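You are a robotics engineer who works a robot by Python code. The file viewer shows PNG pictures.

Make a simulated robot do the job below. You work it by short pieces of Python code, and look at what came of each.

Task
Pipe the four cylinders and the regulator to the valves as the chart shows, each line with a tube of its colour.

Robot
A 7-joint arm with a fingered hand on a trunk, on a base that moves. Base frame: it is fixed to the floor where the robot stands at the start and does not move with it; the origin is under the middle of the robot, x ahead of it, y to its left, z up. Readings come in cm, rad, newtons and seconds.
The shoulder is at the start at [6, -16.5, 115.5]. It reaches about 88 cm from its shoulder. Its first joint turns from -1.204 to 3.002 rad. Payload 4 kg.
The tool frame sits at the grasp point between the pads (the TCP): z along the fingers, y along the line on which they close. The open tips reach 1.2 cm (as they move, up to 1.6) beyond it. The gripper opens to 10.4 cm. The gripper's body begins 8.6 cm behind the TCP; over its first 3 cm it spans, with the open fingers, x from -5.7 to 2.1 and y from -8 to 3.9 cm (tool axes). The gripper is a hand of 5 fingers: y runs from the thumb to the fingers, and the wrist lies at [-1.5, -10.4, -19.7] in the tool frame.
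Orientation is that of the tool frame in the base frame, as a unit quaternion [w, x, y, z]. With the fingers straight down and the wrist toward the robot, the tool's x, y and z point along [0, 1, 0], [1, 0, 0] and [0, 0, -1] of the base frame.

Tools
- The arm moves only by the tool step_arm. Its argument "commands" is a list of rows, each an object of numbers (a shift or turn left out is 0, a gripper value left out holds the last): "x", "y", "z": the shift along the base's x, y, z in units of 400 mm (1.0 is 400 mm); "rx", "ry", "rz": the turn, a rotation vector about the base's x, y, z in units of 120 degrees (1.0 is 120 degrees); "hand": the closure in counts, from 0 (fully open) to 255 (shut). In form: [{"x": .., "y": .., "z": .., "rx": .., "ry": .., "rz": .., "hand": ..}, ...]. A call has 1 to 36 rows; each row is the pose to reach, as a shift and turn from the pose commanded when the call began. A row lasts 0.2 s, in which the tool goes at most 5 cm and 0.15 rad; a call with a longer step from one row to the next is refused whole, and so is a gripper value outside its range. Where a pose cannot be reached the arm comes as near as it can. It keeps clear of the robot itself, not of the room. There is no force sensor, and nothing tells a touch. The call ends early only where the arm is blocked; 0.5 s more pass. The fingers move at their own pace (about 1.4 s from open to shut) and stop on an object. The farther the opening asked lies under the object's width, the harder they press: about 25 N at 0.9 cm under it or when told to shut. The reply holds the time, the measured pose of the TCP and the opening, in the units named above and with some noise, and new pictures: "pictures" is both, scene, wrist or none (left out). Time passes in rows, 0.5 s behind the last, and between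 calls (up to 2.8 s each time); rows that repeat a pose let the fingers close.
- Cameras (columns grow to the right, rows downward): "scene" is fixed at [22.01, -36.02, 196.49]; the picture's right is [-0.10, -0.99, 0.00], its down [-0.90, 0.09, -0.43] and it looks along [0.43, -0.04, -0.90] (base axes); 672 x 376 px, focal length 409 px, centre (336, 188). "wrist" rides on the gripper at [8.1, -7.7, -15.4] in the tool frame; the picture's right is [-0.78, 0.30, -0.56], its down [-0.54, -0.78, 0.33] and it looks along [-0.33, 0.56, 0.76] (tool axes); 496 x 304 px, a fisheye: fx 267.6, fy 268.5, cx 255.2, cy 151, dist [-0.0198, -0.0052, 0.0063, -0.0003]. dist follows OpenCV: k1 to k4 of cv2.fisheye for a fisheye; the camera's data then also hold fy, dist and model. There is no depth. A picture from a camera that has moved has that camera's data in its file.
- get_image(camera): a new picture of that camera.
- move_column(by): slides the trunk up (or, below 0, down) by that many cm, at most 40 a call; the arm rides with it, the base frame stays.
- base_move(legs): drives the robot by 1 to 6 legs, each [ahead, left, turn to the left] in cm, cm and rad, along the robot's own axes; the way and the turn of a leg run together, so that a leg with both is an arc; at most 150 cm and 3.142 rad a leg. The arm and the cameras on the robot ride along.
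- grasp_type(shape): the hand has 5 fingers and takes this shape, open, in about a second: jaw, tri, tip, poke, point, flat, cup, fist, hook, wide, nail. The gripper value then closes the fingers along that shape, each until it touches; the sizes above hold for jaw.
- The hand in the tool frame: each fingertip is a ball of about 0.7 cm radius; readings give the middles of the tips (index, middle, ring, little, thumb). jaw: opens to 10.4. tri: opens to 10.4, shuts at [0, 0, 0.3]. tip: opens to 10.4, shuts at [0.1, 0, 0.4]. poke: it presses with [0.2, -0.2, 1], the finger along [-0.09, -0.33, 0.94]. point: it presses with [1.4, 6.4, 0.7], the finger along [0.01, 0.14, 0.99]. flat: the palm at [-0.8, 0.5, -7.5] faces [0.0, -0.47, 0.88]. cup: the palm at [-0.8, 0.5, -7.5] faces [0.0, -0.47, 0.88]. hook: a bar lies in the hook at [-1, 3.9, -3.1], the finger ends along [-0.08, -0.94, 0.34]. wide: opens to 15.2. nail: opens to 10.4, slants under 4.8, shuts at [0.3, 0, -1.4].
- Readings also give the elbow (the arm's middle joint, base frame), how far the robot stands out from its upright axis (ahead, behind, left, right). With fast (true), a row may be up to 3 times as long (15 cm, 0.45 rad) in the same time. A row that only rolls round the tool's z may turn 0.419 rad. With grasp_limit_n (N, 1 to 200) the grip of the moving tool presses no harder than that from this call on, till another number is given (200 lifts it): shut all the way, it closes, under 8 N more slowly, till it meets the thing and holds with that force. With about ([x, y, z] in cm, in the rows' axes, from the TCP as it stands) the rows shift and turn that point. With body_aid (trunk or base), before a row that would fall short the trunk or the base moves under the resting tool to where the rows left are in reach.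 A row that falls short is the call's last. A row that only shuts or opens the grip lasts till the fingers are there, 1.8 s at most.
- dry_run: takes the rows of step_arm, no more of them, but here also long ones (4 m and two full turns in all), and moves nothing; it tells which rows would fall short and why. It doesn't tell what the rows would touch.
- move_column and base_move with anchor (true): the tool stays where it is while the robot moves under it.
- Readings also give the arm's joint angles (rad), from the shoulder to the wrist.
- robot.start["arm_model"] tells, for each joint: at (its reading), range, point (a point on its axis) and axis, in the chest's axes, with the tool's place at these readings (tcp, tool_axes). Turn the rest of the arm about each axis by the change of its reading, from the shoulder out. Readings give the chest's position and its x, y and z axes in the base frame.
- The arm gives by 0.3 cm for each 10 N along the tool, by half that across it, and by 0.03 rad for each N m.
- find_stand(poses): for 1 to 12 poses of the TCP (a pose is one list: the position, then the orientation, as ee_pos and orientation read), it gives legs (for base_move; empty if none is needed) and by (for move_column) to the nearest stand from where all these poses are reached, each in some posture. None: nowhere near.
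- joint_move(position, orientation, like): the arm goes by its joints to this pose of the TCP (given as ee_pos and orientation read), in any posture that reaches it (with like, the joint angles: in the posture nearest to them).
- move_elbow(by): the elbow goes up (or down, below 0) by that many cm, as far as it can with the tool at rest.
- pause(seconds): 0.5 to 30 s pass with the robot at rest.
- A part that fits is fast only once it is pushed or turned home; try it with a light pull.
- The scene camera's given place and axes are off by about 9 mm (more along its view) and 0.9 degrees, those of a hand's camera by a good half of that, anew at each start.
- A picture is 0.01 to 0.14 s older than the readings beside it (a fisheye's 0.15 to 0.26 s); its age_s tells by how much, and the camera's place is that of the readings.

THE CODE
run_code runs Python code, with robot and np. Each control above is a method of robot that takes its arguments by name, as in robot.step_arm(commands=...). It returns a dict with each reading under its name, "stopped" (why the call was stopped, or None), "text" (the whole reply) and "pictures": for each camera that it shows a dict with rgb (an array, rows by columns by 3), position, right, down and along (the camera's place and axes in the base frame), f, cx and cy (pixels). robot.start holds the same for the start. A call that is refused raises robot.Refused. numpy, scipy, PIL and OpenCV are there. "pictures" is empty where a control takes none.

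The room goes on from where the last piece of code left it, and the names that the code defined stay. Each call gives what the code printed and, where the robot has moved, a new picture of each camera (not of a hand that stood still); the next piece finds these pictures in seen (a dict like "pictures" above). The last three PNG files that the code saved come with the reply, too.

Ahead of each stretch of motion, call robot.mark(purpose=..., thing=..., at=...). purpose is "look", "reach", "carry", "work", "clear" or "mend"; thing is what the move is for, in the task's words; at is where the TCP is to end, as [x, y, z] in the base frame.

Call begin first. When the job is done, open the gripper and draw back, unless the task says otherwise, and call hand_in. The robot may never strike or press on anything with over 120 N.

Request:
begin()

```text
The code runs in /workdir/runs/start0.
t: 0.0
ee_pos: [32.53, -40.91, 126.34]
orientation: [-0.001, 0.707, 0.707, 0.001]
finger_gap: 10.34
shape: jaw
fingertips: [[0.6, 5.77, 0.32], [-1.09, 5.93, 0.41], [-2.8, 5.87, -0.01], [-4.28, 5.68, -1.92], [0.03, -5.87, 0.22]]
joint angles: [0.105, 1.635, 0.958, 1.85, 1.747, -1.955, 0.356]
elbow: [6.6, -50.44, 119.66]
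trunk travel left (down, up): [-65.0, 26.0]
robot x, y, heading: [0.05, 0.01, 0.0]
stands out: [40.2, 24.0, 24.0, 57.1]
chest position: [0.06, -0.56, 115.6]
chest axes: [[1.0, 0.0, -0.0008], [0.0, 1.0, 0.004], [0.0008, -0.004, 1.0]]
at 0 s; pictures: scene, wrist
```

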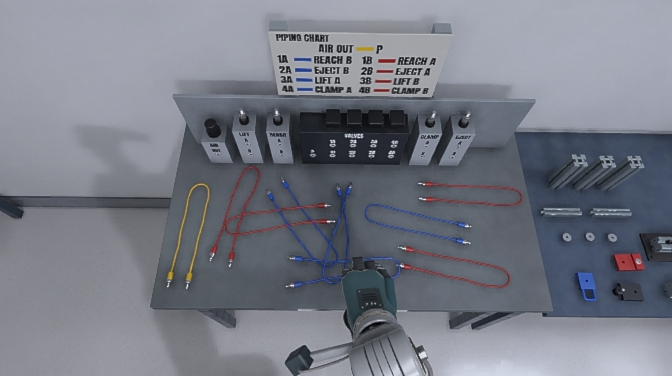

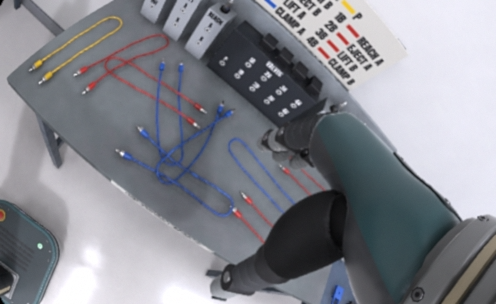

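```python
from PIL import Image
import json
print(robot.start.keys())
print(robot.start['arm_model'])
for k,v in robot.start['pictures'].items():
    print(k,{a:b for a,b in v.items() if a!='rgb'}, v['rgb'].shape)
im=Image.fromarray(robot.start['pictures']['scene']['rgb'])
im.crop((170,10,540,180)).resize((1850,850),Image.LANCZOS).save('a.png')
im.crop((150,150,560,320)).resize((2050,850),Image.LANCZOS).save('b.png')
Image.fromarray(robot.start['pictures']['wrist']['rgb']).resize((1488,912),Image.LANCZOS).save('c.png')
```

```text
dict_keys(['stopped', 'text', 't', 'ee_pos', 'orientation', 'finger_gap', 'shape', 'fingertips', 'joint angles', 'elbow', 'trunk travel left (down, up)', 'robot x, y, heading', 'stands out', 'chest position', 'chest axes', 'pictures', 'arm_model'])
{'at': [0.10472, 1.6352, 0.95836, 1.84987, 1.74707, -1.9539, 0.3557], 'range': [[-1.15192, 2.96706], [-0.40143, 2.56563], [-2.56563, 2.56563], [0.03491, 2.51327], [-2.86234, 2.86234], [-2.00713, 2.00713], [-3.00197, 3.00197]], 'point': [[5.91, -9.03, 0.03], [5.91, -16.03, 0.06], [5.84, -26.21, 0.75], [6.65, -49.84, 4.12], [11.7, -48.36, 13.13], [21.9, -41.21, 30.97], [25.21, -41.23, 26.58]], 'axis': [[0.0, -1.0, 0.004], [-0.9944, -0.0004, -0.1053], [-0.0068, -0.9977, 0.0681], [-0.8741, 0.039, 0.4841], [0.4687, 0.3288, 0.8199], [0.2786, -0.9358, 0.216], [0.6023, -0.005, -0.7983]], 'slides': [False, False, False, False, False, False, False], 'tcp': [32.36, -39.83, 11.24], 'tool_axes': [[-0.0007, 1.0, -0.0067], [1.0, 0.0007, 0.0006], [0.0006, -0.0067, -1.0]]}
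scene {'position': array([ 22.01, -36.02, 196.49]), 'right': array([-0.1037, -0.9946,  0.    ]), 'down': array([-0.8973,  0.0936, -0.4315]), 'along': array([ 0.4291, -0.0447, -0.9021]), 'f': 409.2, 'cx': 336.0, 'cy': 188.0, 'age_s': 0.047} (376, 672, 3)
wrist {'position': array([ 24.91, -32.8 , 141.9 ]), 'right': array([ 0.297 , -0.7777,  0.5541]), 'down': array([-0.7774, -0.5339, -0.3325]), 'along': array([ 0.5543, -0.332 , -0.7632]), 'f': 267.6, 'cx': 255.2, 'cy': 151.0, 'fy': 268.5, 'dist': array([-0.0198, -0.0052,  0.0063, -0.0003]), 'model': 'fisheye', 'age_s': 0.198} (304, 496, 3)
at 0 s; pictures: a.png, c.png
```

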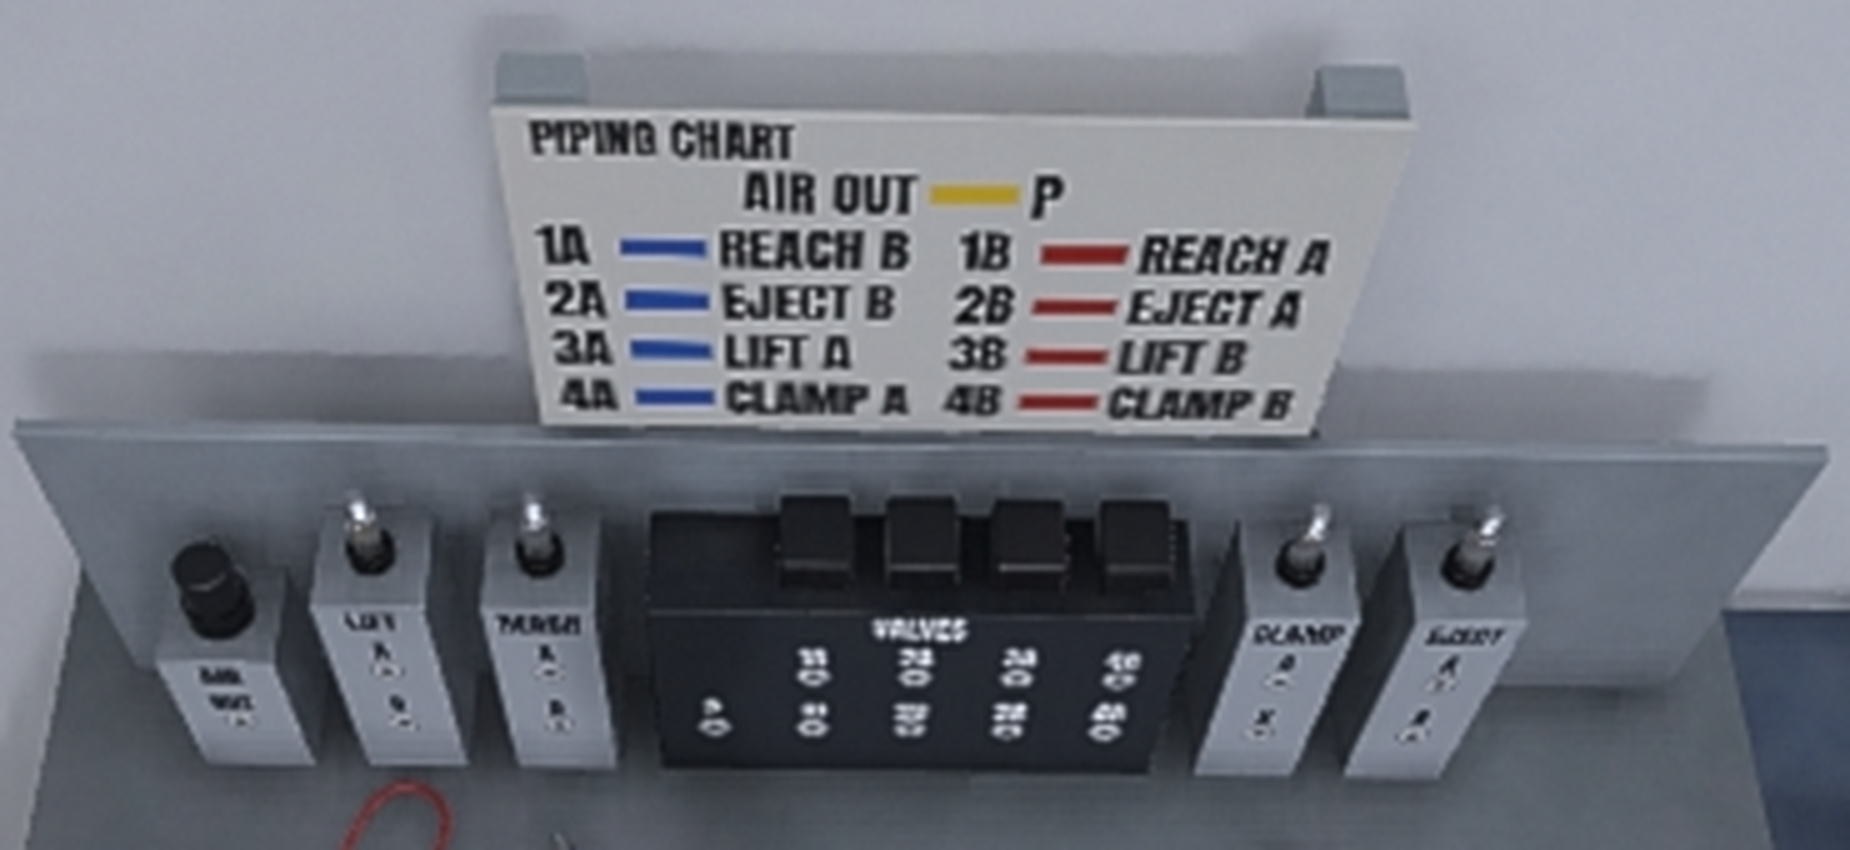

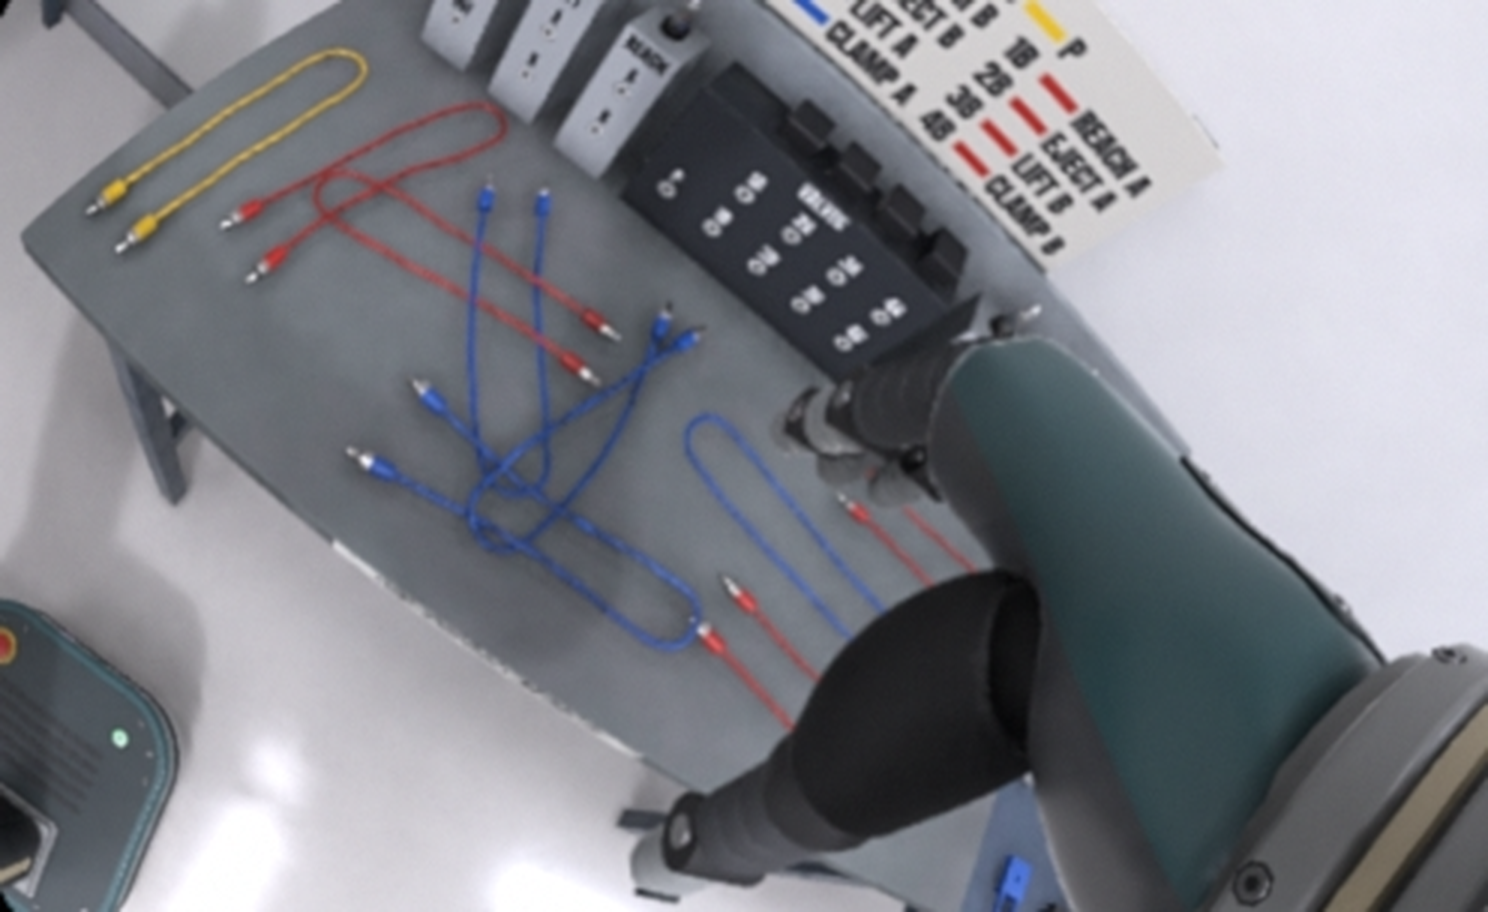

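View /workdir/runs/start0/b.png

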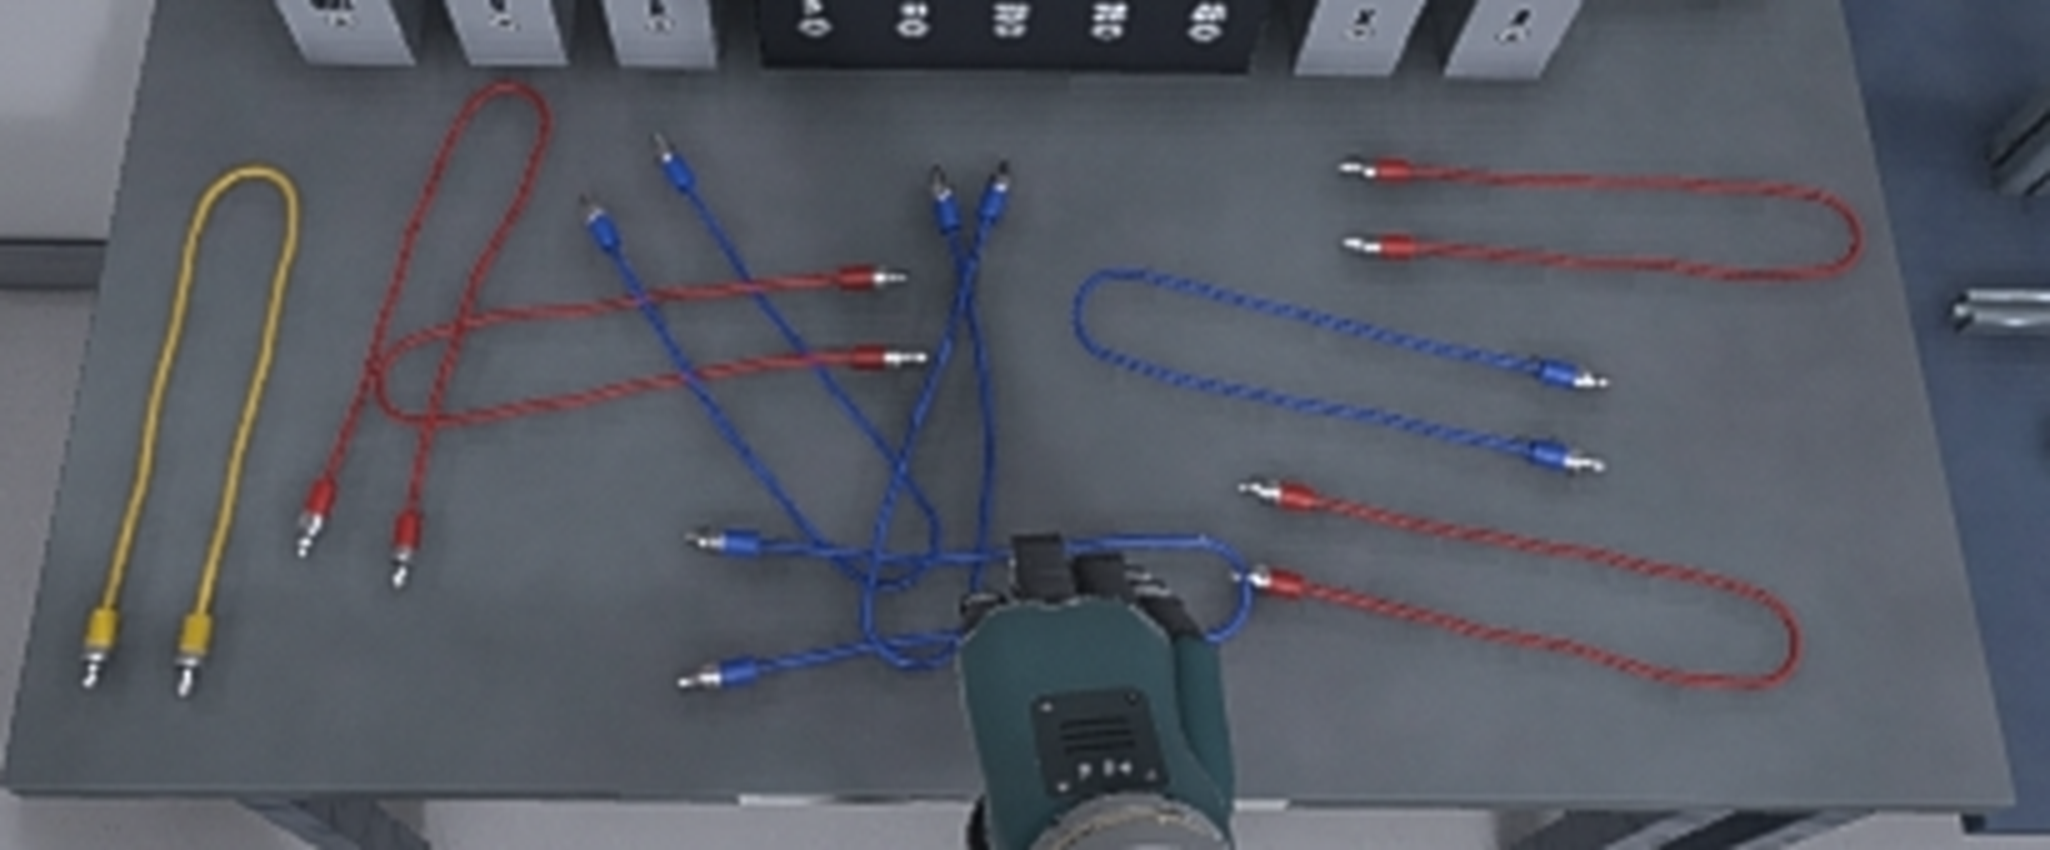

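```python
import cv2, time
from scipy.spatial.transform import Rotation as Rot
np.set_printoptions(precision=2,suppress=True,linewidth=160)
def camR(c):
    R=np.stack([c['right'],c['down'],c['along']],1)
    U,_,Vt=np.linalg.svd(R); return U@Vt
def ray(c,u,v):
    if c.get('model')=='fisheye':
        x=(u-c['cx'])/c['f']; y=(v-c['cy'])/c['fy']; td=np.hypot(x,y); t=td; k=c['dist']
        for _ in range(10):
            t=td/(1+k[0]*t**2+k[1]*t**4+k[2]*t**6+k[3]*t**8)
        d=np.array([np.sin(t)*x/max(td,1e-9),np.sin(t)*y/max(td,1e-9),np.cos(t)])
    else:
        d=np.array([(u-c['cx'])/c['f'],(v-c['cy'])/c['f'],1.]); d/=np.linalg.norm(d)
    return camR(c)@d
def proj(c,P):
    P=np.asarray(P,float); q=(P-c['position'])@camR(c)
    if c.get('model')=='fisheye':
        r=np.hypot(q[...,0],q[...,1]); t=np.arctan2(r,q[...,2]); k=c['dist']
        td=t*(1+k[0]*t**2+k[1]*t**4+k[2]*t**6+k[3]*t**8)
        return np.stack([c['cx']+c['f']*td*q[...,0]/np.maximum(r,1e-9),c['cy']+c['fy']*td*q[...,1]/np.maximum(r,1e-9)],-1)
    return np.stack([c['cx']+c['f']*q[...,0]/q[...,2],c['cy']+c['f']*q[...,1]/q[...,2]],-1)
def tri(obs):
    A=np.zeros((3,3));b=np.zeros(3)
    for c,u,v in obs:
        d=ray(c,u,v);M=np.eye(3)-np.outer(d,d);A+=M;b+=M@c['position']
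    P=np.linalg.solve(A,b)
    return P,[proj(c,P)-np.array([u,v]) for c,u,v in obs]
def onz(c,u,v,z):
    d=ray(c,u,v);return c['position']+d*(z-c['position'][2])/d[2]
def avg(cam,n=6):
    ps=[robot.get_image(camera=cam)['pictures'][cam] for _ in range(n)]
    c=dict(ps[-1]); c['rgb']=np.mean([p['rgb'].astype(float) for p in ps],0).round().astype(np.uint8)
    for k in ('position','right','down','along'): c[k]=np.mean([p[k] for p in ps],0)
    return c
def crop(c,box,s,name,grid=0):
    im=Image.fromarray(c['rgb']).crop(box); im=im.resize((im.width*s,im.height*s),Image.BICUBIC)
    if name: im.save(name)
    return im
t0=time.time()
S0=avg('scene',10);W0=avg('wrist',10)
print(time.time()-t0)
r=robot.get_image(camera='scene');print(r['text'])
crop(S0,(195,100,485,175),6,'a.png');crop(W0,(130,0,330,130),8,'b.png')
```

```text
11.483569145202637
taken
at 0 s; pictures: a.png, b.png
```

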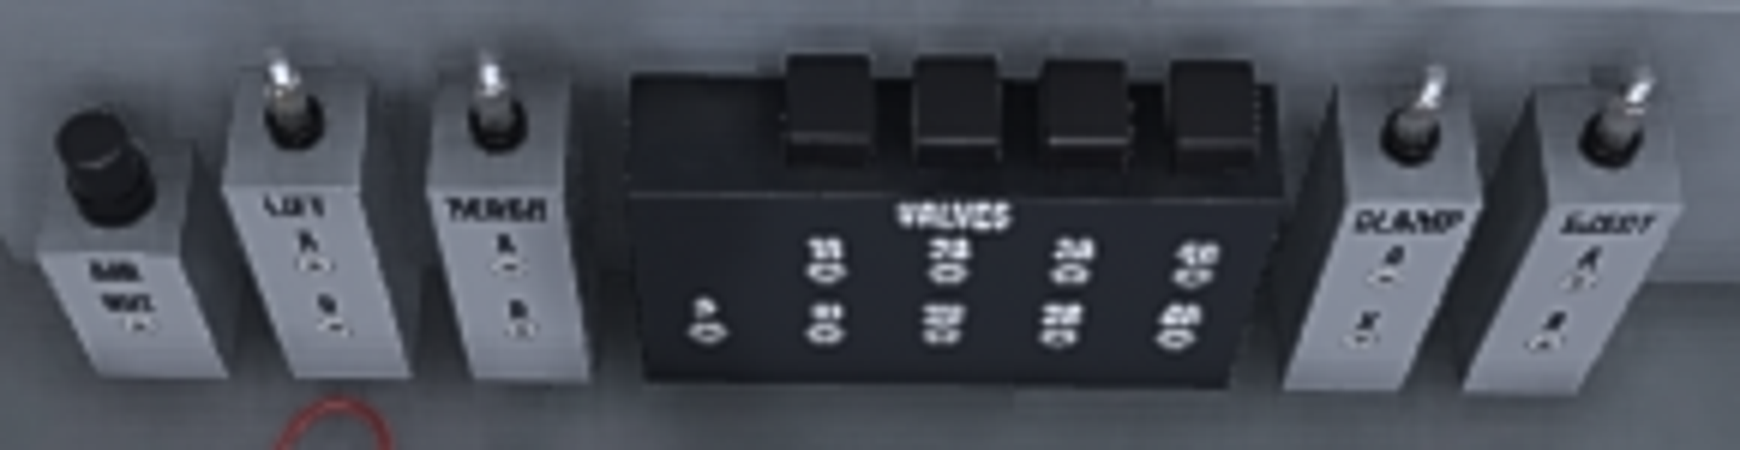

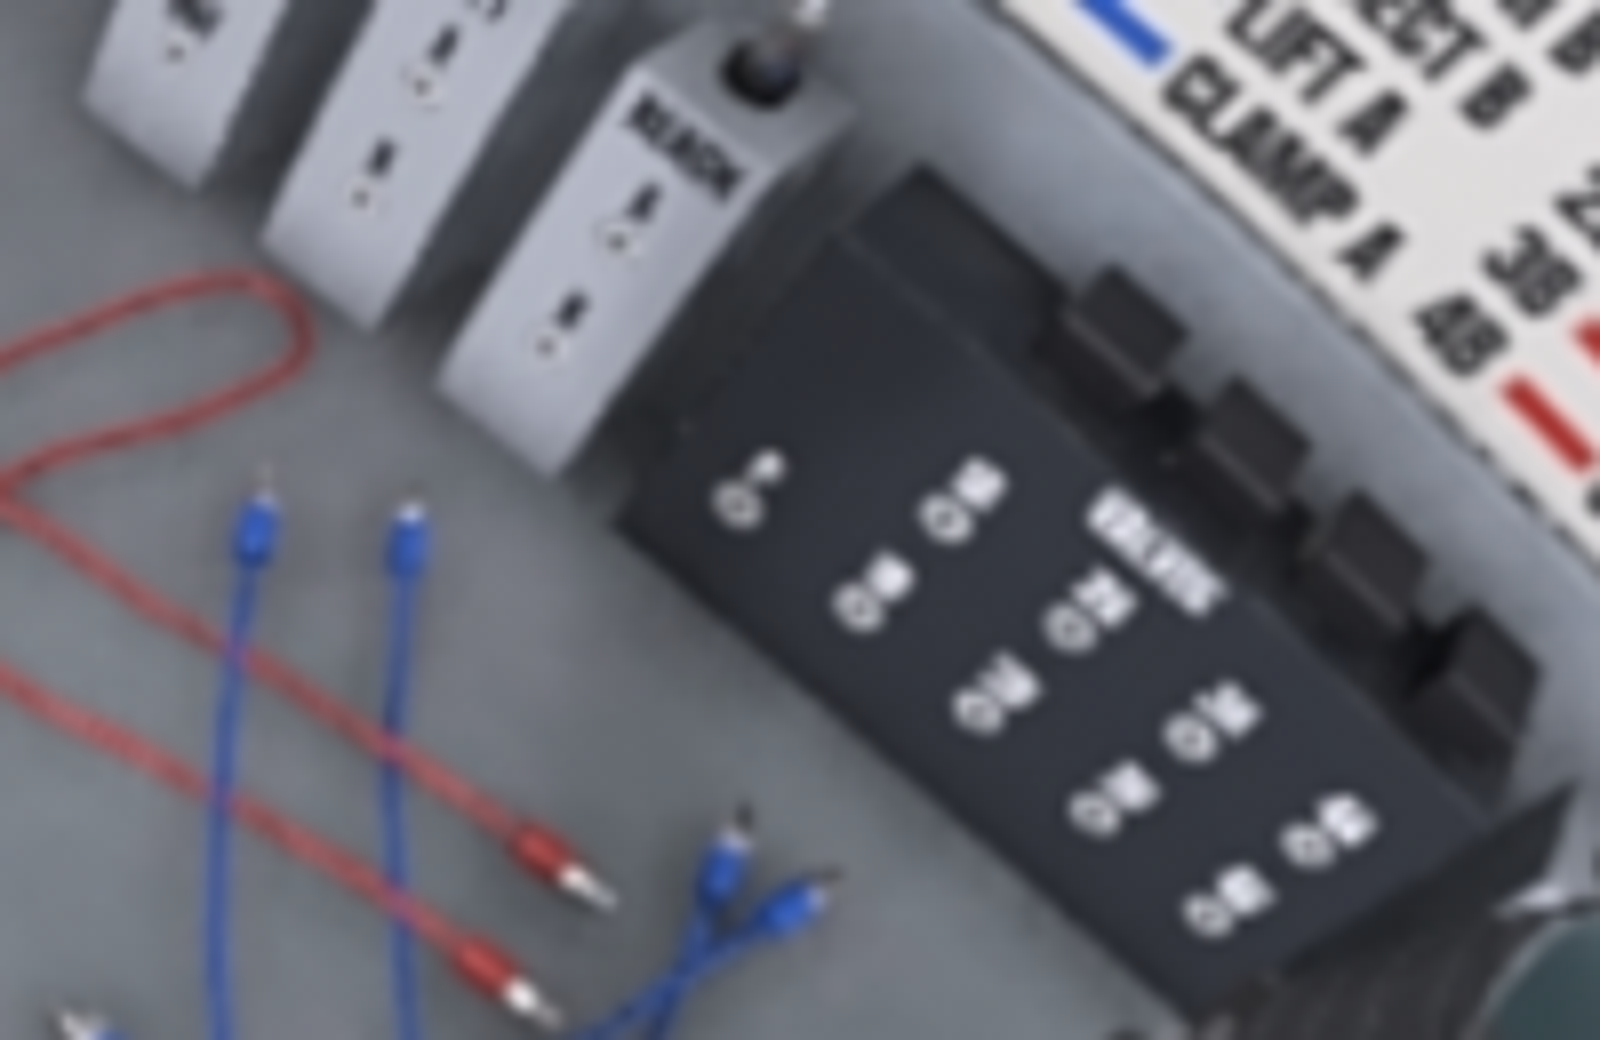

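```python
def sa(x,y): return (195+x/6-.5,100+y/6-.5)
def wa(x,y): return (130+x/8-.5,y/8-.5)
pairs={'P':((707,332),(738,506)),'1A':((826,272),(945,519)),'1B':((826,333),(858,607)),'2A':((948,273),(1070,627)),'2B':((941,334),(978,709)),
'3A':((1071,274),(1188,738)),'3B':((1059,335),(1095,812)),'4A':((1193,277),(1307,843)),'4B':((1176,337),(1208,913)),
'RA':((508,268),(618,238)),'RB':((520,329),(548,345)),'LA':((313,265),(424,82)),'LB':((332,326),(362,198)),'AIR':((138,325),(176,55)),
'Rbl':((474,378),(438,388)),'Rbr':((589,381),(553,478)),'Lbl':((296,377),(260,243)),'Lbr':((411,378),(373,332)),'Abr':((228,377),(200,190)),'Vbl':((646,381),(612,522))}
for k,(a,b) in pairs.items():
    P,e=tri([(S0,*sa(*a)),(W0,*wa(*b))]);print(k,P,e)
def sb(x,y): return (150+x/5-.5,150+y/5-.5)
def wc(x,y): return (x/3-.5,y/3-.5)
p2={'Y1':((101,627),(113,193)),'Y2':((195,633),(143,228)),'R1a':((320,497),(249,209)),'R1b':((407,530),(273,259)),'R2a':((855,278),(596,322)),'R2b':((868,357),(574,364)),
'B1a':((602,230),(486,200)),'B1b':((677,172),(542,203)),'B2a':((946,211),(661,326)),'B2b':((993,203),(687,342)),'B3a':((742,543),(433,400)),'B3b':((738,671),(381,467)),'R3a':((1296,496),(745,601)),'R3b':((1284,583),(713,641)),'R4a':((1397,246),(859,514)),
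'corner':((5,790),(22,238))}
for k,(a,b) in p2.items():
    P,e=tri([(S0,*sb(*a)),(W0,*wc(*b))]);print(k,P,e)
```

```text
P [ 87.64 -35.94  84.24] [array([1.91, 0.15]), array([-1.33, -1.35])]
1A [ 86.4  -42.15  91.12] [array([1.9 , 0.31]), array([-1.25, -1.48])]
1B [ 86.61 -42.11  84.69] [array([1.81, 0.3 ]), array([-1.18, -1.4 ])]
2A [ 85.35 -48.17  91.6 ] [array([1.96, 0.5 ]), array([-1.18, -1.65])]
2B [ 85.46 -48.1   85.33] [array([2.05, 0.54]), array([-1.22, -1.72])]
3A [ 84.61 -54.24  91.57] [array([1.92, 0.66]), array([-1.06, -1.72])]
3B [ 84.47 -54.14  85.74] [array([2.04, 0.73]), array([-1.1 , -1.84])]
4A [ 83.3  -60.05  92.36] [array([1.83, 0.79]), array([-0.91, -1.74])]
4B [ 83.38 -60.03  86.25] [array([2.01, 0.91]), array([-0.98, -1.92])]
RA [ 88.76 -26.1   90.62] [array([ 1.32, -0.11]), array([-1.03, -0.78])]
RB [ 89.24 -26.    83.74] [array([ 1.58, -0.12]), array([-1.22, -0.93])]
LA [ 90.22 -16.18  90.28] [array([ 1.01, -0.23]), array([-0.85, -0.48])]
LB [ 91.09 -15.86  82.83] [array([ 1.34, -0.29]), array([-1.11, -0.63])]
AIR [92.44 -5.24 82.5 ] [array([ 0.68, -0.25]), array([-0.6 , -0.23])]
Rbl [ 90.28 -22.8   77.23] [array([ 1.79, -0.2 ]), array([-1.39, -0.98])]
Rbr [ 88.69 -29.21  78.42] [array([ 1.81, -0.04]), array([-1.34, -1.13])]
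Lbl [ 91.5  -12.66  77.09] [array([ 0.93, -0.25]), array([-0.78, -0.39])]
Lbr [ 90.51 -19.2   77.49] [array([ 1.31, -0.23]), array([-1.05, -0.65])]
Abr [91.63 -9.01 77.56] [array([ 0.93, -0.3 ]), array([-0.81, -0.36])]
Vbl [ 87.97 -32.33  79.07] [array([1.78, 0.05]), array([-1.28, -1.17])]
Y1 [56.35 11.07 73.71] [array([-0.82,  1.21]), array([ 1.22, -0.43])]
Y2 [55.57  5.58 73.2 ] [array([-0.79,  1.08]), array([ 1.16, -0.35])]
R1a [63.46 -2.08 73.78] [array([-0.13,  0.11]), array([0.16, 0.  ])]
R1b [61.4  -7.16 72.05] [array([ 0.2 , -0.14]), array([-0.23, -0.02])]
R2a [ 72.09 -37.32  79.35] [array([2.97, 0.54]), array([-2.04, -2.45])]
R2b [ 66.84 -37.65  79.12] [array([3.  , 0.67]), array([-2.05, -2.62])]
B1a [ 78.58 -21.08  76.71] [array([ 1.69, -0.29]), array([-1.43, -0.89])]
B1b [ 81.55 -26.15  77.96] [array([ 1.55, -0.12]), array([-1.23, -0.92])]
B2a [ 75.7  -43.22  80.15] [array([2.38, 0.62]), array([-1.5 , -2.07])]
B2b [ 75.67 -46.22  80.57] [array([2.53, 0.81]), array([-1.51, -2.31])]
B3a [ 57.42 -28.66  75.07] [array([ 1.96, -0.03]), array([-1.64, -1.35])]
B3b [ 50.43 -27.74  71.88] [array([ 2.08, -0.05]), array([-1.77, -1.41])]
R3a [ 53.76 -60.81  83.37] [array([2.17, 2.36]), array([-0.48, -3.33])]
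R3b [ 48.68 -59.01  84.07] [array([1.93, 2.47]), array([-0.26, -3.33])]
R4a [ 68.89 -69.92  82.84] [array([2.2 , 1.81]), array([-0.68, -2.68])]
corner [47.26 16.31 72.8 ] [array([-0.77,  1.85]), array([ 1.46, -0.97])]
at 0 s; pictures: none, as the robot has not moved
```

```python
from scipy.optimize import least_squares
def pert(c,p):
    c=dict(c);R=camR(c);R2=R@Rot.from_rotvec(p[3:6]).as_matrix()
    c['position']=c['position']+R@p[:3];c['right'],c['down'],c['along']=R2.T;return c
obs={}
for k,(a,b) in pairs.items(): obs[k]=(sa(*a),wa(*b))
for k,(a,b) in p2.items(): obs[k]=(sb(*a),wc(*b))
keys=list(obs)
low=['P','1B','2B','3B','4B','RB','LB','AIR'];upp=['1A','2A','3A','4A','RA','LA'];base=['Rbl','Rbr','Lbl','Lbr','Abr','Vbl']
def res(x):
    s=pert(S0,x[:6]);w=pert(W0,x[6:12]);zt,zl,zu,yaw,d=x[12:17];P=x[17:].reshape(-1,3)
    n=np.array([np.cos(yaw),np.sin(yaw),0])
    r=list(x[:3]/0.6)+list(x[3:6]/0.009)+list(x[6:9]/0.35)+list(x[9:12]/0.005)
    for k,p in zip(keys,P):
        r+=list((proj(s,p)-obs[k][0])/0.4)+list((proj(w,p)-obs[k][1])/0.4)
        z=zl if k in low else zu if k in upp else zt if k in base+['corner'] else zt+0.75
        r.append((p[2]-z)/0.1)
        if k in low+upp+base: r.append((p@n-d)/0.15)
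    return np.array(r)
x0=np.r_[np.zeros(12),78,84,91,-0.1,90,np.array([onz(S0,*obs[k][0],84 if k in low else 91 if k in upp else 78) for k in keys]).ravel()]
f=least_squares(res,x0,loss='soft_l1');print(f.cost,f.x[:12].round(3).tolist(),f.x[12:17].round(3).tolist())
print(np.sqrt(np.diag(np.linalg.inv(f.jac.T@f.jac)))[:17].round(3).tolist())
for k,p in zip(keys,f.x[17:].reshape(-1,3)):print(k,p)
S0c=pert(S0,f.x[:6]);ZT=f.x[12]
```

```text
20.330641787222827 [-0.069, 0.977, -0.231, -0.005, 0.011, -0.011, 0.097, -0.133, 0.116, -0.007, -0.006, -0.0] [80.917, 86.23, 92.356, -0.104, 87.917]
[0.521, 0.809, 0.658, 0.007, 0.007, 0.006, 0.359, 0.373, 0.374, 0.006, 0.006, 0.005, 1.185, 1.117, 1.027, 0.007, 1.074]
P [ 84.57 -36.36  86.22]
1A [ 83.92 -42.39  92.34]
1B [ 83.96 -42.37  86.23]
2A [ 83.32 -48.36  92.35]
2B [ 83.36 -48.32  86.24]
3A [ 82.69 -54.36  92.33]
3B [ 82.74 -54.36  86.23]
4A [ 82.05 -60.33  92.34]
4B [ 82.1  -60.36  86.23]
RA [ 85.59 -26.83  92.38]
RB [ 85.61 -26.81  86.25]
LA [ 86.61 -17.34  92.39]
LB [ 86.61 -17.27  86.23]
AIR [87.61 -7.31 86.22]
Rbl [ 85.89 -23.88  80.91]
Rbr [ 85.25 -29.9   80.92]
Lbl [ 86.87 -14.31  80.91]
Lbr [ 86.26 -20.43  80.92]
Abr [ 87.28 -10.75  80.94]
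Vbl [ 84.99 -32.9   80.95]
Y1 [52.16  6.18 81.66]
Y2 [51.31  0.99 81.66]
R1a [58.63 -5.69 81.67]
R1b [ 56.13 -10.74  81.66]
R2a [ 69.45 -37.82  81.67]
R2b [ 64.28 -38.11  81.67]
B1a [ 74.03 -22.44  81.66]
B1b [ 77.6  -27.07  81.67]
B2a [ 73.44 -43.52  81.67]
B2b [ 73.7  -46.51  81.67]
B3a [ 53.71 -29.63  81.67]
B3b [ 46.44 -28.99  81.67]
R3a [ 53.38 -61.9   81.66]
R3b [ 48.44 -60.32  81.66]
R4a [ 68.47 -70.86  81.66]
corner [43.91 10.91 80.9 ]
at 0 s; pictures: none, as the robot has not moved
```

```python
robot.mark(purpose="reach",thing="yellow tube, first end",at=[52,6,82])
r=robot.grasp_type(shape='tip');print(r['text'])
W1=avg('wrist',4);S1=avg('scene',4)
crop(W1,(0,0,496,304),3,'a.png');crop(S1,(270,230,450,376),6,'b.png')
```

```text
t: 0.9
ee_pos: [32.53, -40.94, 126.38]
orientation: [-0.001, 0.707, 0.707, 0.001]
finger_gap: 10.32
shape: tip
fingertips: [[0.14, 5.74, 0.33], [-0.9, -0.32, -4.24], [-2.55, -0.76, -4.99], [-3.66, -0.78, -5.62], [0.03, -5.87, 0.22]]
joint angles: [0.105, 1.637, 0.958, 1.847, 1.749, -1.955, 0.354]
elbow: [6.77, -50.55, 119.45]
trunk travel left (down, up): [-65.0, 26.0]
robot x, y, heading: [0.05, 0.01, 0.0]
stands out: [39.2, 24.0, 24.0, 57.0]
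chest position: [0.06, -0.56, 115.6]
chest axes: [[1.0, 0.0, -0.0007], [0.0, 1.0, 0.004], [0.0007, -0.004, 1.0]]
at 1 s; pictures: scene, wrist, a.png, b.png
```

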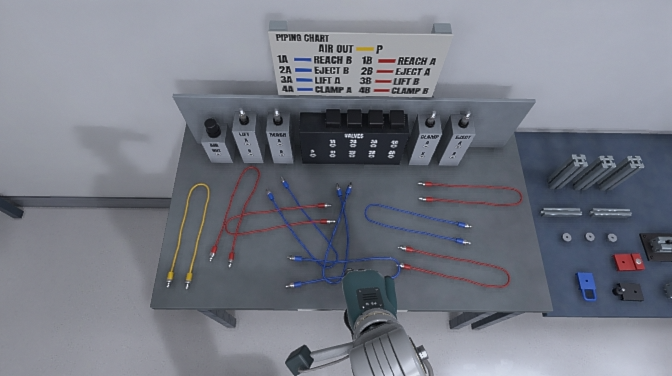

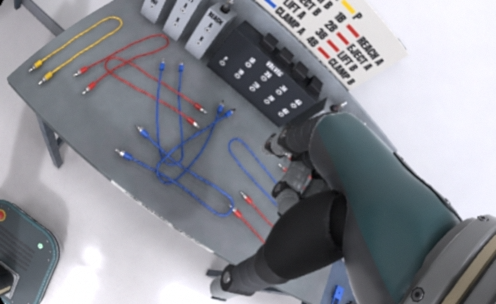

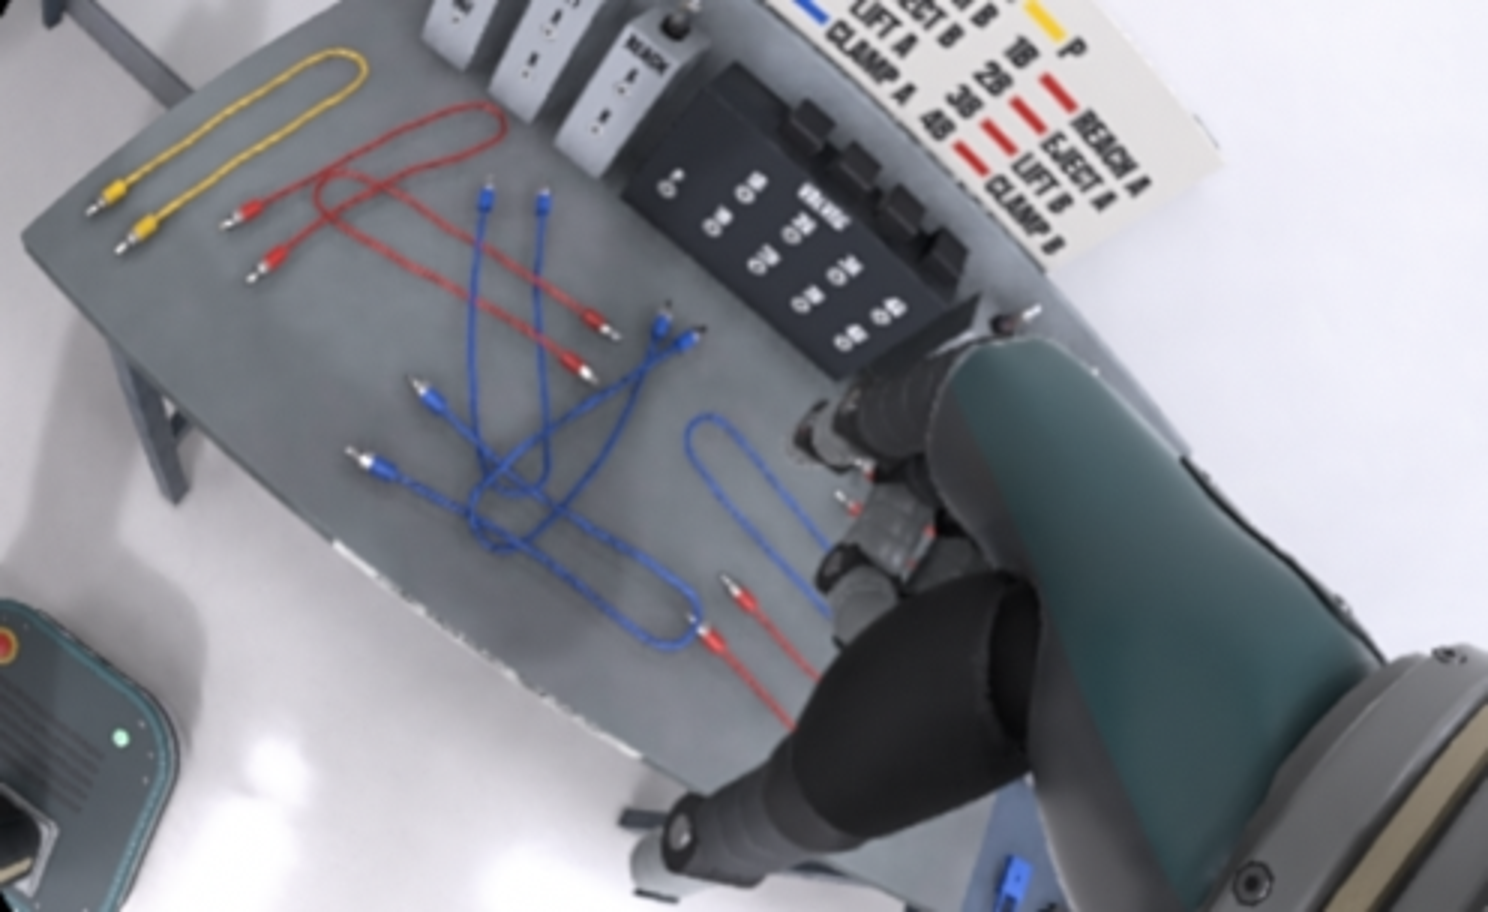

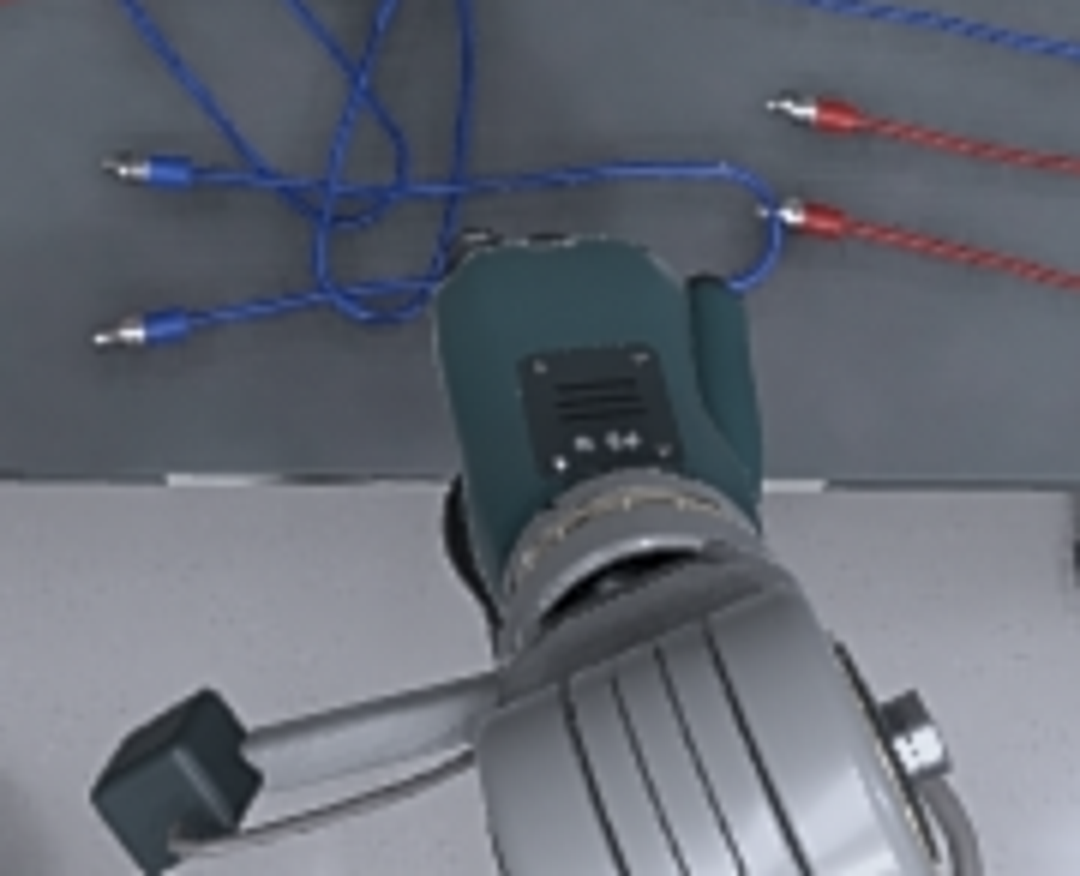

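```python
AM=robot.start['arm_model']
q0=np.array(AM['at']);PT=np.array(AM['point']);AX=np.array(AM['axis']);AX/=np.linalg.norm(AX,axis=1)[:,None]
RNG=np.array(AM['range']);TCP0=np.array(AM['tcp']);R0=np.array(AM['tool_axes']).T
def rodr(a,t):
    K=np.array([[0,-a[2],a[1]],[a[2],0,-a[0]],[-a[1],a[0],0]]);return np.eye(3)+np.sin(t)*K+(1-np.cos(t))*K@K
def fk(q,full=False):
    R=np.eye(3);t=np.zeros(3);pts=[];axs=[]
    for i in range(7):
        pts.append(R@PT[i]+t);axs.append(R@AX[i])
        Ri=rodr(AX[i],q[i]-q0[i]);ti=PT[i]-Ri@PT[i];t=R@ti+t;R=R@Ri
    if full: return R@TCP0+t,R@R0,np.array(pts),np.array(axs)
    return R@TCP0+t,R@R0
def rv(R): return cv2.Rodrigues(R)[0].ravel()
def ik(p,R,q,it=60,center=0.0):
    q=np.array(q,float);mid=RNG.mean(1);half=(RNG[:,1]-RNG[:,0])/2
    for k in range(it):
        pp,RR,pts,axs=fk(q,True)
        e=np.r_[(p-pp)/30,rv(R@RR.T)]
        J=np.vstack([np.cross(axs,pp-pts).T/30,axs.T])
        Ji=J.T@np.linalg.inv(J@J.T+0.002*np.eye(6))
        dq=Ji@e
        if center and k<it-8:
            u=(q-mid)/half; dq+=(np.eye(7)-np.linalg.pinv(J)@J)@(-center*u**5/half)
        dq*=min(1,0.4/max(np.abs(dq).max(),1e-9))
        q=np.clip(q+dq,RNG[:,0],RNG[:,1])
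        if not center and np.linalg.norm(e)<1e-4:break
    pp,RR=fk(q);return q,np.linalg.norm(p-pp)+30*np.linalg.norm(rv(R@RR.T))
def toChest(p,R,st):
    # st: x,y,heading,chest z
    Rz=rodr([0,0,1],st[2]);c=np.array([st[0],st[1],st[3]])+Rz@np.array([0,-0.56,0])
    Rc=Rz@rodr([1,0,0],0.004);return Rc.T@(p-c),Rc.T@R
UP=np.array([0,0,1.])
def gR(yaw,a=35,roll=0):
    d=np.array([np.cos(yaw),np.sin(yaw),0]);a=np.radians(a)
    R=np.stack([np.cos(a)*d+np.sin(a)*UP,np.cross(d,UP),np.sin(a)*d-np.cos(a)*UP],1)
    return rodr(d,np.radians(roll))@R
def quat(R):
    x=Rot.from_matrix(R).as_quat();return [x[3],x[0],x[1],x[2]]
def Rq(o): return Rot.from_quat([o[1],o[2],o[3],o[0]]).as_matrix()
YAW=-0.104;N=np.array([np.cos(YAW),np.sin(YAW),0]);D=87.917
def onface(c,u,v):
    d=ray(c,u,v);return c['position']+d*(D-c['position']@N)/(d@N)
ports={k:onface(S0c,*sa(*pairs[k][0])) for k in low+upp}
for k,v in {'CA':(1384,277),'CB':(1359,339),'EA':(1578,280),'EB':(1544,342)}.items(): ports[k]=onface(S0c,*sa(*v))
print({k:v for k,v in ports.items()})
for nm,v in {'LIFTtop':(224,186),'VALtop':(630,196),'AIRtop':(40,250)}.items():print(nm,onface(S0c,*sa(*v)))
plugs0={'Y1':((101,627),(90,684)),'Y2':((195,633),(185,692)),'R1a':((320,497),(302,552)),'R1b':((407,530),(398,584)),'R2a':((855,278),(905,277)),'R2b':((868,357),(926,357)),
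'B1a':((602,230),(585,195)),'B1b':((677,172),(657,135)),'B2a':((946,211),(935,168)),'B2b':((993,203),(1005,162)),'B3a':((742,543),(686,540)),'B3b':((738,671),(680,683)),'R3a':((1296,496),(1240,486)),'R3b':((1284,583),(1230,576)),'R4a':((1397,246),(1342,242)),'R4b':((1393,170),(1340,167)),'B4a':((1557,374),(1608,383)),'B4b':((1550,454),(1605,466))}
PL={}
for k,(a,b) in plugs0.items():
    A=onz(S0c,*sb(*a),ZT+.75);B=onz(S0c,*sb(*b),ZT+.75);PL[k]=(A,np.arctan2(*(B-A)[[1,0]]));print(k,A,round(np.degrees(PL[k][1])),np.linalg.norm(B-A).round(2))
print('corners',onz(S0c,*sb(5,790),ZT),onz(S0c,*sb(2012,803),ZT))
```

```text
{'P': array([ 84.6 , -36.34,  86.17]), '1B': array([ 83.96, -42.44,  86.22]), '2B': array([ 83.35, -48.34,  86.26]), '3B': array([ 82.72, -54.39,  86.31]), '4B': array([ 82.09, -60.41,  86.25]), 'RB': array([ 85.6 , -26.78,  86.24]), 'LB': array([ 86.6 , -17.19,  86.31]), 'AIR': array([87.64, -7.27, 86.17]), '1A': array([ 83.97, -42.41,  92.23]), '2A': array([ 83.34, -48.39,  92.28]), '3A': array([ 82.71, -54.43,  92.34]), '4A': array([ 82.09, -60.44,  92.2 ]), 'RA': array([ 85.59, -26.83,  92.23]), 'LA': array([ 86.59, -17.31,  92.28]), 'CA': array([ 81.11, -69.81,  92.42]), 'CB': array([ 81.11, -69.82,  86.28]), 'EA': array([ 80.11, -79.38,  92.37]), 'EB': array([ 80.11, -79.36,  86.2 ])}
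LIFTtop [ 86.89 -14.45  99.23]
VALtop [ 84.93 -33.24  98.83]
AIRtop [87.95 -4.3  93.36]
Y1 [52.23  6.2  81.67] 173 3.17
Y2 [51.4   0.97 81.67] 174 3.27
R1a [58.66 -5.74 81.67] 164 3.3
R1b [ 56.23 -10.73  81.67] 171 3.14
R2a [ 69.47 -37.54  81.67] -94 3.04
R2b [ 64.31 -37.9   81.67] -95 3.46
B1a [ 74.07 -22.38  81.67] 22 2.65
B1b [ 77.61 -27.12  81.67] 23 2.92
B2a [ 73.43 -43.5   81.67] 7 3.02
B2b [ 73.7  -46.45  81.67] -21 2.94
B3a [ 53.67 -29.76  81.67] 81 3.21
B3b [ 46.4  -29.11  81.67] 96 3.26
R3a [ 53.44 -61.9   81.67] 74 3.27
R3b [ 48.44 -60.33  81.67] 77 3.08
R4a [ 68.54 -70.85  81.67] 80 3.38
R4b [ 73.68 -71.61  81.67] 81 3.31
B4a [ 59.42 -78.78  81.67] -106 3.03
B4b [ 54.56 -77.23  81.67] -109 3.22
corners [43.9  10.99 80.92] [ 32.69 -98.4   80.92]
at 1 s; pictures: none, as the robot has not moved
```

```python
rng=np.random.default_rng(0)
def margin(q): return np.minimum(q-RNG[:,0],RNG[:,1]-q).min()
def best(p,R,st,n=5,seed=None):
    pc,Rc=toChest(p,R,st);out=[]
    for i in range(n):
        qs=(q0 if seed is None else seed) if i==0 else rng.uniform(RNG[:,0]*.7,RNG[:,1]*.7)
        q,e=ik(pc,Rc,qs,45,0.3)
        if e<0.3: out.append((margin(q),q))
    return max(out,key=lambda t:t[0]) if out else (-1,None)
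t0=time.time()
for st in [(10,-15,0,115.6),(10,-15,0,125),(8,-35,0,115.6),(10,5,0,115.6)]:
    print(st)
    print(' ports',{k:round(best(ports[k]-2*N,gR(YAW),st,3)[0],2) for k in ['AIR','LA','RB','P','2B','4B','CB','EB','EA']})
    print(' plugs',{k:round(best(PL[k][0],gR(PL[k][1]),st,4)[0],2) for k in ['Y1','R1b','R2a','B1a','B2b','B3b','R3a','R4a','B4a']})
print(time.time()-t0)
```

```text
(10, -15, 0, 115.6)
 ports {'AIR': -1, 'LA': -1, 'RB': -1, 'P': -1, '2B': np.float64(0.09), '4B': np.float64(0.63), 'CB': np.float64(0.81), 'EB': np.float64(0.62), 'EA': np.float64(0.73)}
 plugs {'Y1': np.float64(0.41), 'R1b': np.float64(0.47), 'R2a': -1, 'B1a': np.float64(0.29), 'B2b': np.float64(0.39), 'B3b': np.float64(0.21), 'R3a': np.float64(0.72), 'R4a': -1, 'B4a': -1}
(10, -15, 0, 125)
 ports {'AIR': -1, 'LA': np.float64(0.19), 'RB': np.float64(0.42), 'P': np.float64(0.48), '2B': np.float64(0.41), '4B': np.float64(0.85), 'CB': np.float64(0.74), 'EB': -1, 'EA': np.float64(0.52)}
 plugs {'Y1': np.float64(0.36), 'R1b': np.float64(0.76), 'R2a': -1, 'B1a': np.float64(0.43), 'B2b': np.float64(0.51), 'B3b': np.float64(0.44), 'R3a': np.float64(0.78), 'R4a': -1, 'B4a': -1}
(8, -35, 0, 115.6)
 ports {'AIR': -1, 'LA': -1, 'RB': -1, 'P': -1, '2B': np.float64(0.51), '4B': np.float64(0.39), 'CB': np.float64(0.32), 'EB': np.float64(0.65), 'EA': np.float64(0.6)}
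 plugs {'Y1': -1, 'R1b': np.float64(0.23), 'R2a': -1, 'B1a': np.float64(0.06), 'B2b': np.float64(0.12), 'B3b': np.float64(0.23), 'R3a': np.float64(0.45), 'R4a': np.float64(1.09), 'B4a': np.float64(0.0)}
(10, 5, 0, 115.6)
 ports {'AIR': np.float64(0.51), 'LA': np.float64(0.37), 'RB': np.float64(0.39), 'P': -1, '2B': np.float64(0.83), '4B': np.float64(0.24), 'CB': -1, 'EB': -1, 'EA': -1}
 plugs {'Y1': -1, 'R1b': np.float64(0.56), 'R2a': -1, 'B1a': np.float64(0.67), 'B2b': np.float64(0.57), 'B3b': np.float64(0.63), 'R3a': -1, 'R4a': -1, 'B4a': -1}
13.829921245574951
at 1 s; pictures: none, as the robot has not moved
```

```python
KS=np.array([[[0,-a[2],a[1]],[a[2],0,-a[0]],[-a[1],a[0],0]] for a in AX]);KS2=KS@KS
def fkb(Q):
    n=len(Q);R=np.tile(np.eye(3),(n,1,1));t=np.zeros((n,3));pts=[];axs=[]
    for i in range(7):
        pts.append(R@PT[i]+t);axs.append(R@AX[i]);th=(Q[:,i]-q0[i])[:,None,None]
        Ri=np.eye(3)+np.sin(th)*KS[i]+(1-np.cos(th))*KS2[i];ti=PT[i]-Ri@PT[i]
        t=np.einsum('nij,nj->ni',R,ti)+t;R=R@Ri
    return R@TCP0+t,R@R0,np.stack(pts,1),np.stack(axs,1)
def ikb(p,R,Q,it=40):
    Q=Q.copy()
    for k in range(it):
        pp,RR,pts,axs=fkb(Q)
        e=np.c_[(p-pp)/30,Rot.from_matrix(R@RR.transpose(0,2,1)).as_rotvec()]
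        J=np.concatenate([np.cross(axs,pp[:,None]-pts)/30,axs],2).transpose(0,2,1)
        dq=np.einsum('nji,nj->ni',J,np.linalg.solve(J@J.transpose(0,2,1)+0.003*np.eye(6),e[...,None])[...,0])
        dq*=np.minimum(1,0.6/np.maximum(np.abs(dq).max(1),1e-9))[:,None]
        Q=np.clip(Q+dq,RNG[:,0],RNG[:,1])
    return Q,np.linalg.norm(e,axis=1)*30,pts
SEEDS=rng.uniform(RNG[:,0]*.8,RNG[:,1]*.8,(60,7))
def sols(p,R,st):
    pc,Rc=toChest(p,R,st);Q,e,pts=ikb(pc,Rc,SEEDS)
    ok=(e<0.2)&(pts[:,3,1]<-20+np.maximum(0,pts[:,3,0]-15))&(pts[:,3,2]+st[3]>ZT+12)
    return Q[ok],pts[ok]
def best(p,R,st):
    Q,pts=sols(p,R,st)
    if not len(Q):return -1,None
    m=np.minimum(Q-RNG[:,0],RNG[:,1]-Q).min(1);return float(m.max()),Q[m.argmax()]
t0=time.time()
for st in [(10,-15,0,115.6),(10,-15,0,125),(10,-25,0,120),(8,-35,0,115.6),(8,-45,0,120),(12,5,0,120),(12,-5,0,120)]:
    print(st)
    print(' ports',{k:round(best(ports[k]-2*N,gR(YAW),st)[0],2) for k in ['AIR','LA','RB','P','2B','4B','CB','EB','EA']})
    print(' plugs',{k:round(best(PL[k][0],gR(PL[k][1]),st)[0],2) for k in ['Y1','R1b','R2a','B1a','B2b','B3b','R3a','R4a','B4a']})
print(time.time()-t0)
```

```text
(10, -15, 0, 115.6)
 ports {'AIR': -1, 'LA': 0.31, 'RB': 0.5, 'P': 0.54, '2B': 0.48, '4B': 0.67, 'CB': 0.86, 'EB': 0.62, 'EA': 0.73}
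 plugs {'Y1': 0.48, 'R1b': 0.6, 'R2a': -1, 'B1a': 0.42, 'B2b': 0.39, 'B3b': 0.21, 'R3a': 0.86, 'R4a': -1, 'B4a': -1}
(10, -15, 0, 125)
 ports {'AIR': -1, 'LA': 0.2, 'RB': 0.45, 'P': 0.53, '2B': 0.64, '4B': 0.84, 'CB': 0.74, 'EB': -1, 'EA': 0.52}
 plugs {'Y1': 0.39, 'R1b': 0.76, 'R2a': -1, 'B1a': 0.6, 'B2b': 0.45, 'B3b': 0.44, 'R3a': 1.07, 'R4a': -1, 'B4a': -1}
(10, -25, 0, 120)
 ports {'AIR': -1, 'LA': -1, 'RB': 0.22, 'P': 0.53, '2B': 0.52, '4B': 0.61, 'CB': 0.74, 'EB': 0.9, 'EA': 0.83}
 plugs {'Y1': 0.11, 'R1b': 0.57, 'R2a': -1, 'B1a': 0.44, 'B2b': 0.35, 'B3b': 0.24, 'R3a': 0.72, 'R4a': 0.87, 'B4a': -1}
(8, -35, 0, 115.6)
 ports {'AIR': -1, 'LA': -1, 'RB': -1, 'P': 0.21, '2B': 0.5, '4B': 0.53, 'CB': 0.49, 'EB': 0.65, 'EA': 0.62}
 plugs {'Y1': -1, 'R1b': 0.27, 'R2a': -1, 'B1a': 0.28, 'B2b': 0.26, 'B3b': 0.23, 'R3a': 0.45, 'R4a': 1.21, 'B4a': 0.31}
(8, -45, 0, 120)
 ports {'AIR': -1, 'LA': -1, 'RB': -1, 'P': -1, '2B': 0.28, '4B': 0.54, 'CB': 0.5, 'EB': 0.6, 'EA': 0.52}
 plugs {'Y1': -1, 'R1b': -1, 'R2a': -1, 'B1a': -1, 'B2b': 0.23, 'B3b': 0.47, 'R3a': 0.4, 'R4a': 1.06, 'B4a': 0.29}
(12, 5, 0, 120)
 ports {'AIR': 0.52, 'LA': 0.53, 'RB': 0.59, 'P': 0.7, '2B': 0.89, '4B': 0.37, 'CB': -1, 'EB': -1, 'EA': -1}
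 plugs {'Y1': 0.81, 'R1b': 0.63, 'R2a': -1, 'B1a': 0.76, 'B2b': 0.72, 'B3b': 0.68, 'R3a': -1, 'R4a': -1, 'B4a': -1}
(12, -5, 0, 120)
 ports {'AIR': 0.23, 'LA': 0.45, 'RB': 0.53, 'P': 0.57, '2B': 0.72, '4B': 0.91, 'CB': 0.55, 'EB': -1, 'EA': -1}
 plugs {'Y1': 0.74, 'R1b': 0.74, 'R2a': -1, 'B1a': 0.57, 'B2b': 0.42, 'B3b': 0.43, 'R3a': 0.9, 'R4a': -1, 'B4a': -1}
16.427101612091064
at 1 s; pictures: none, as the robot has not moved
```

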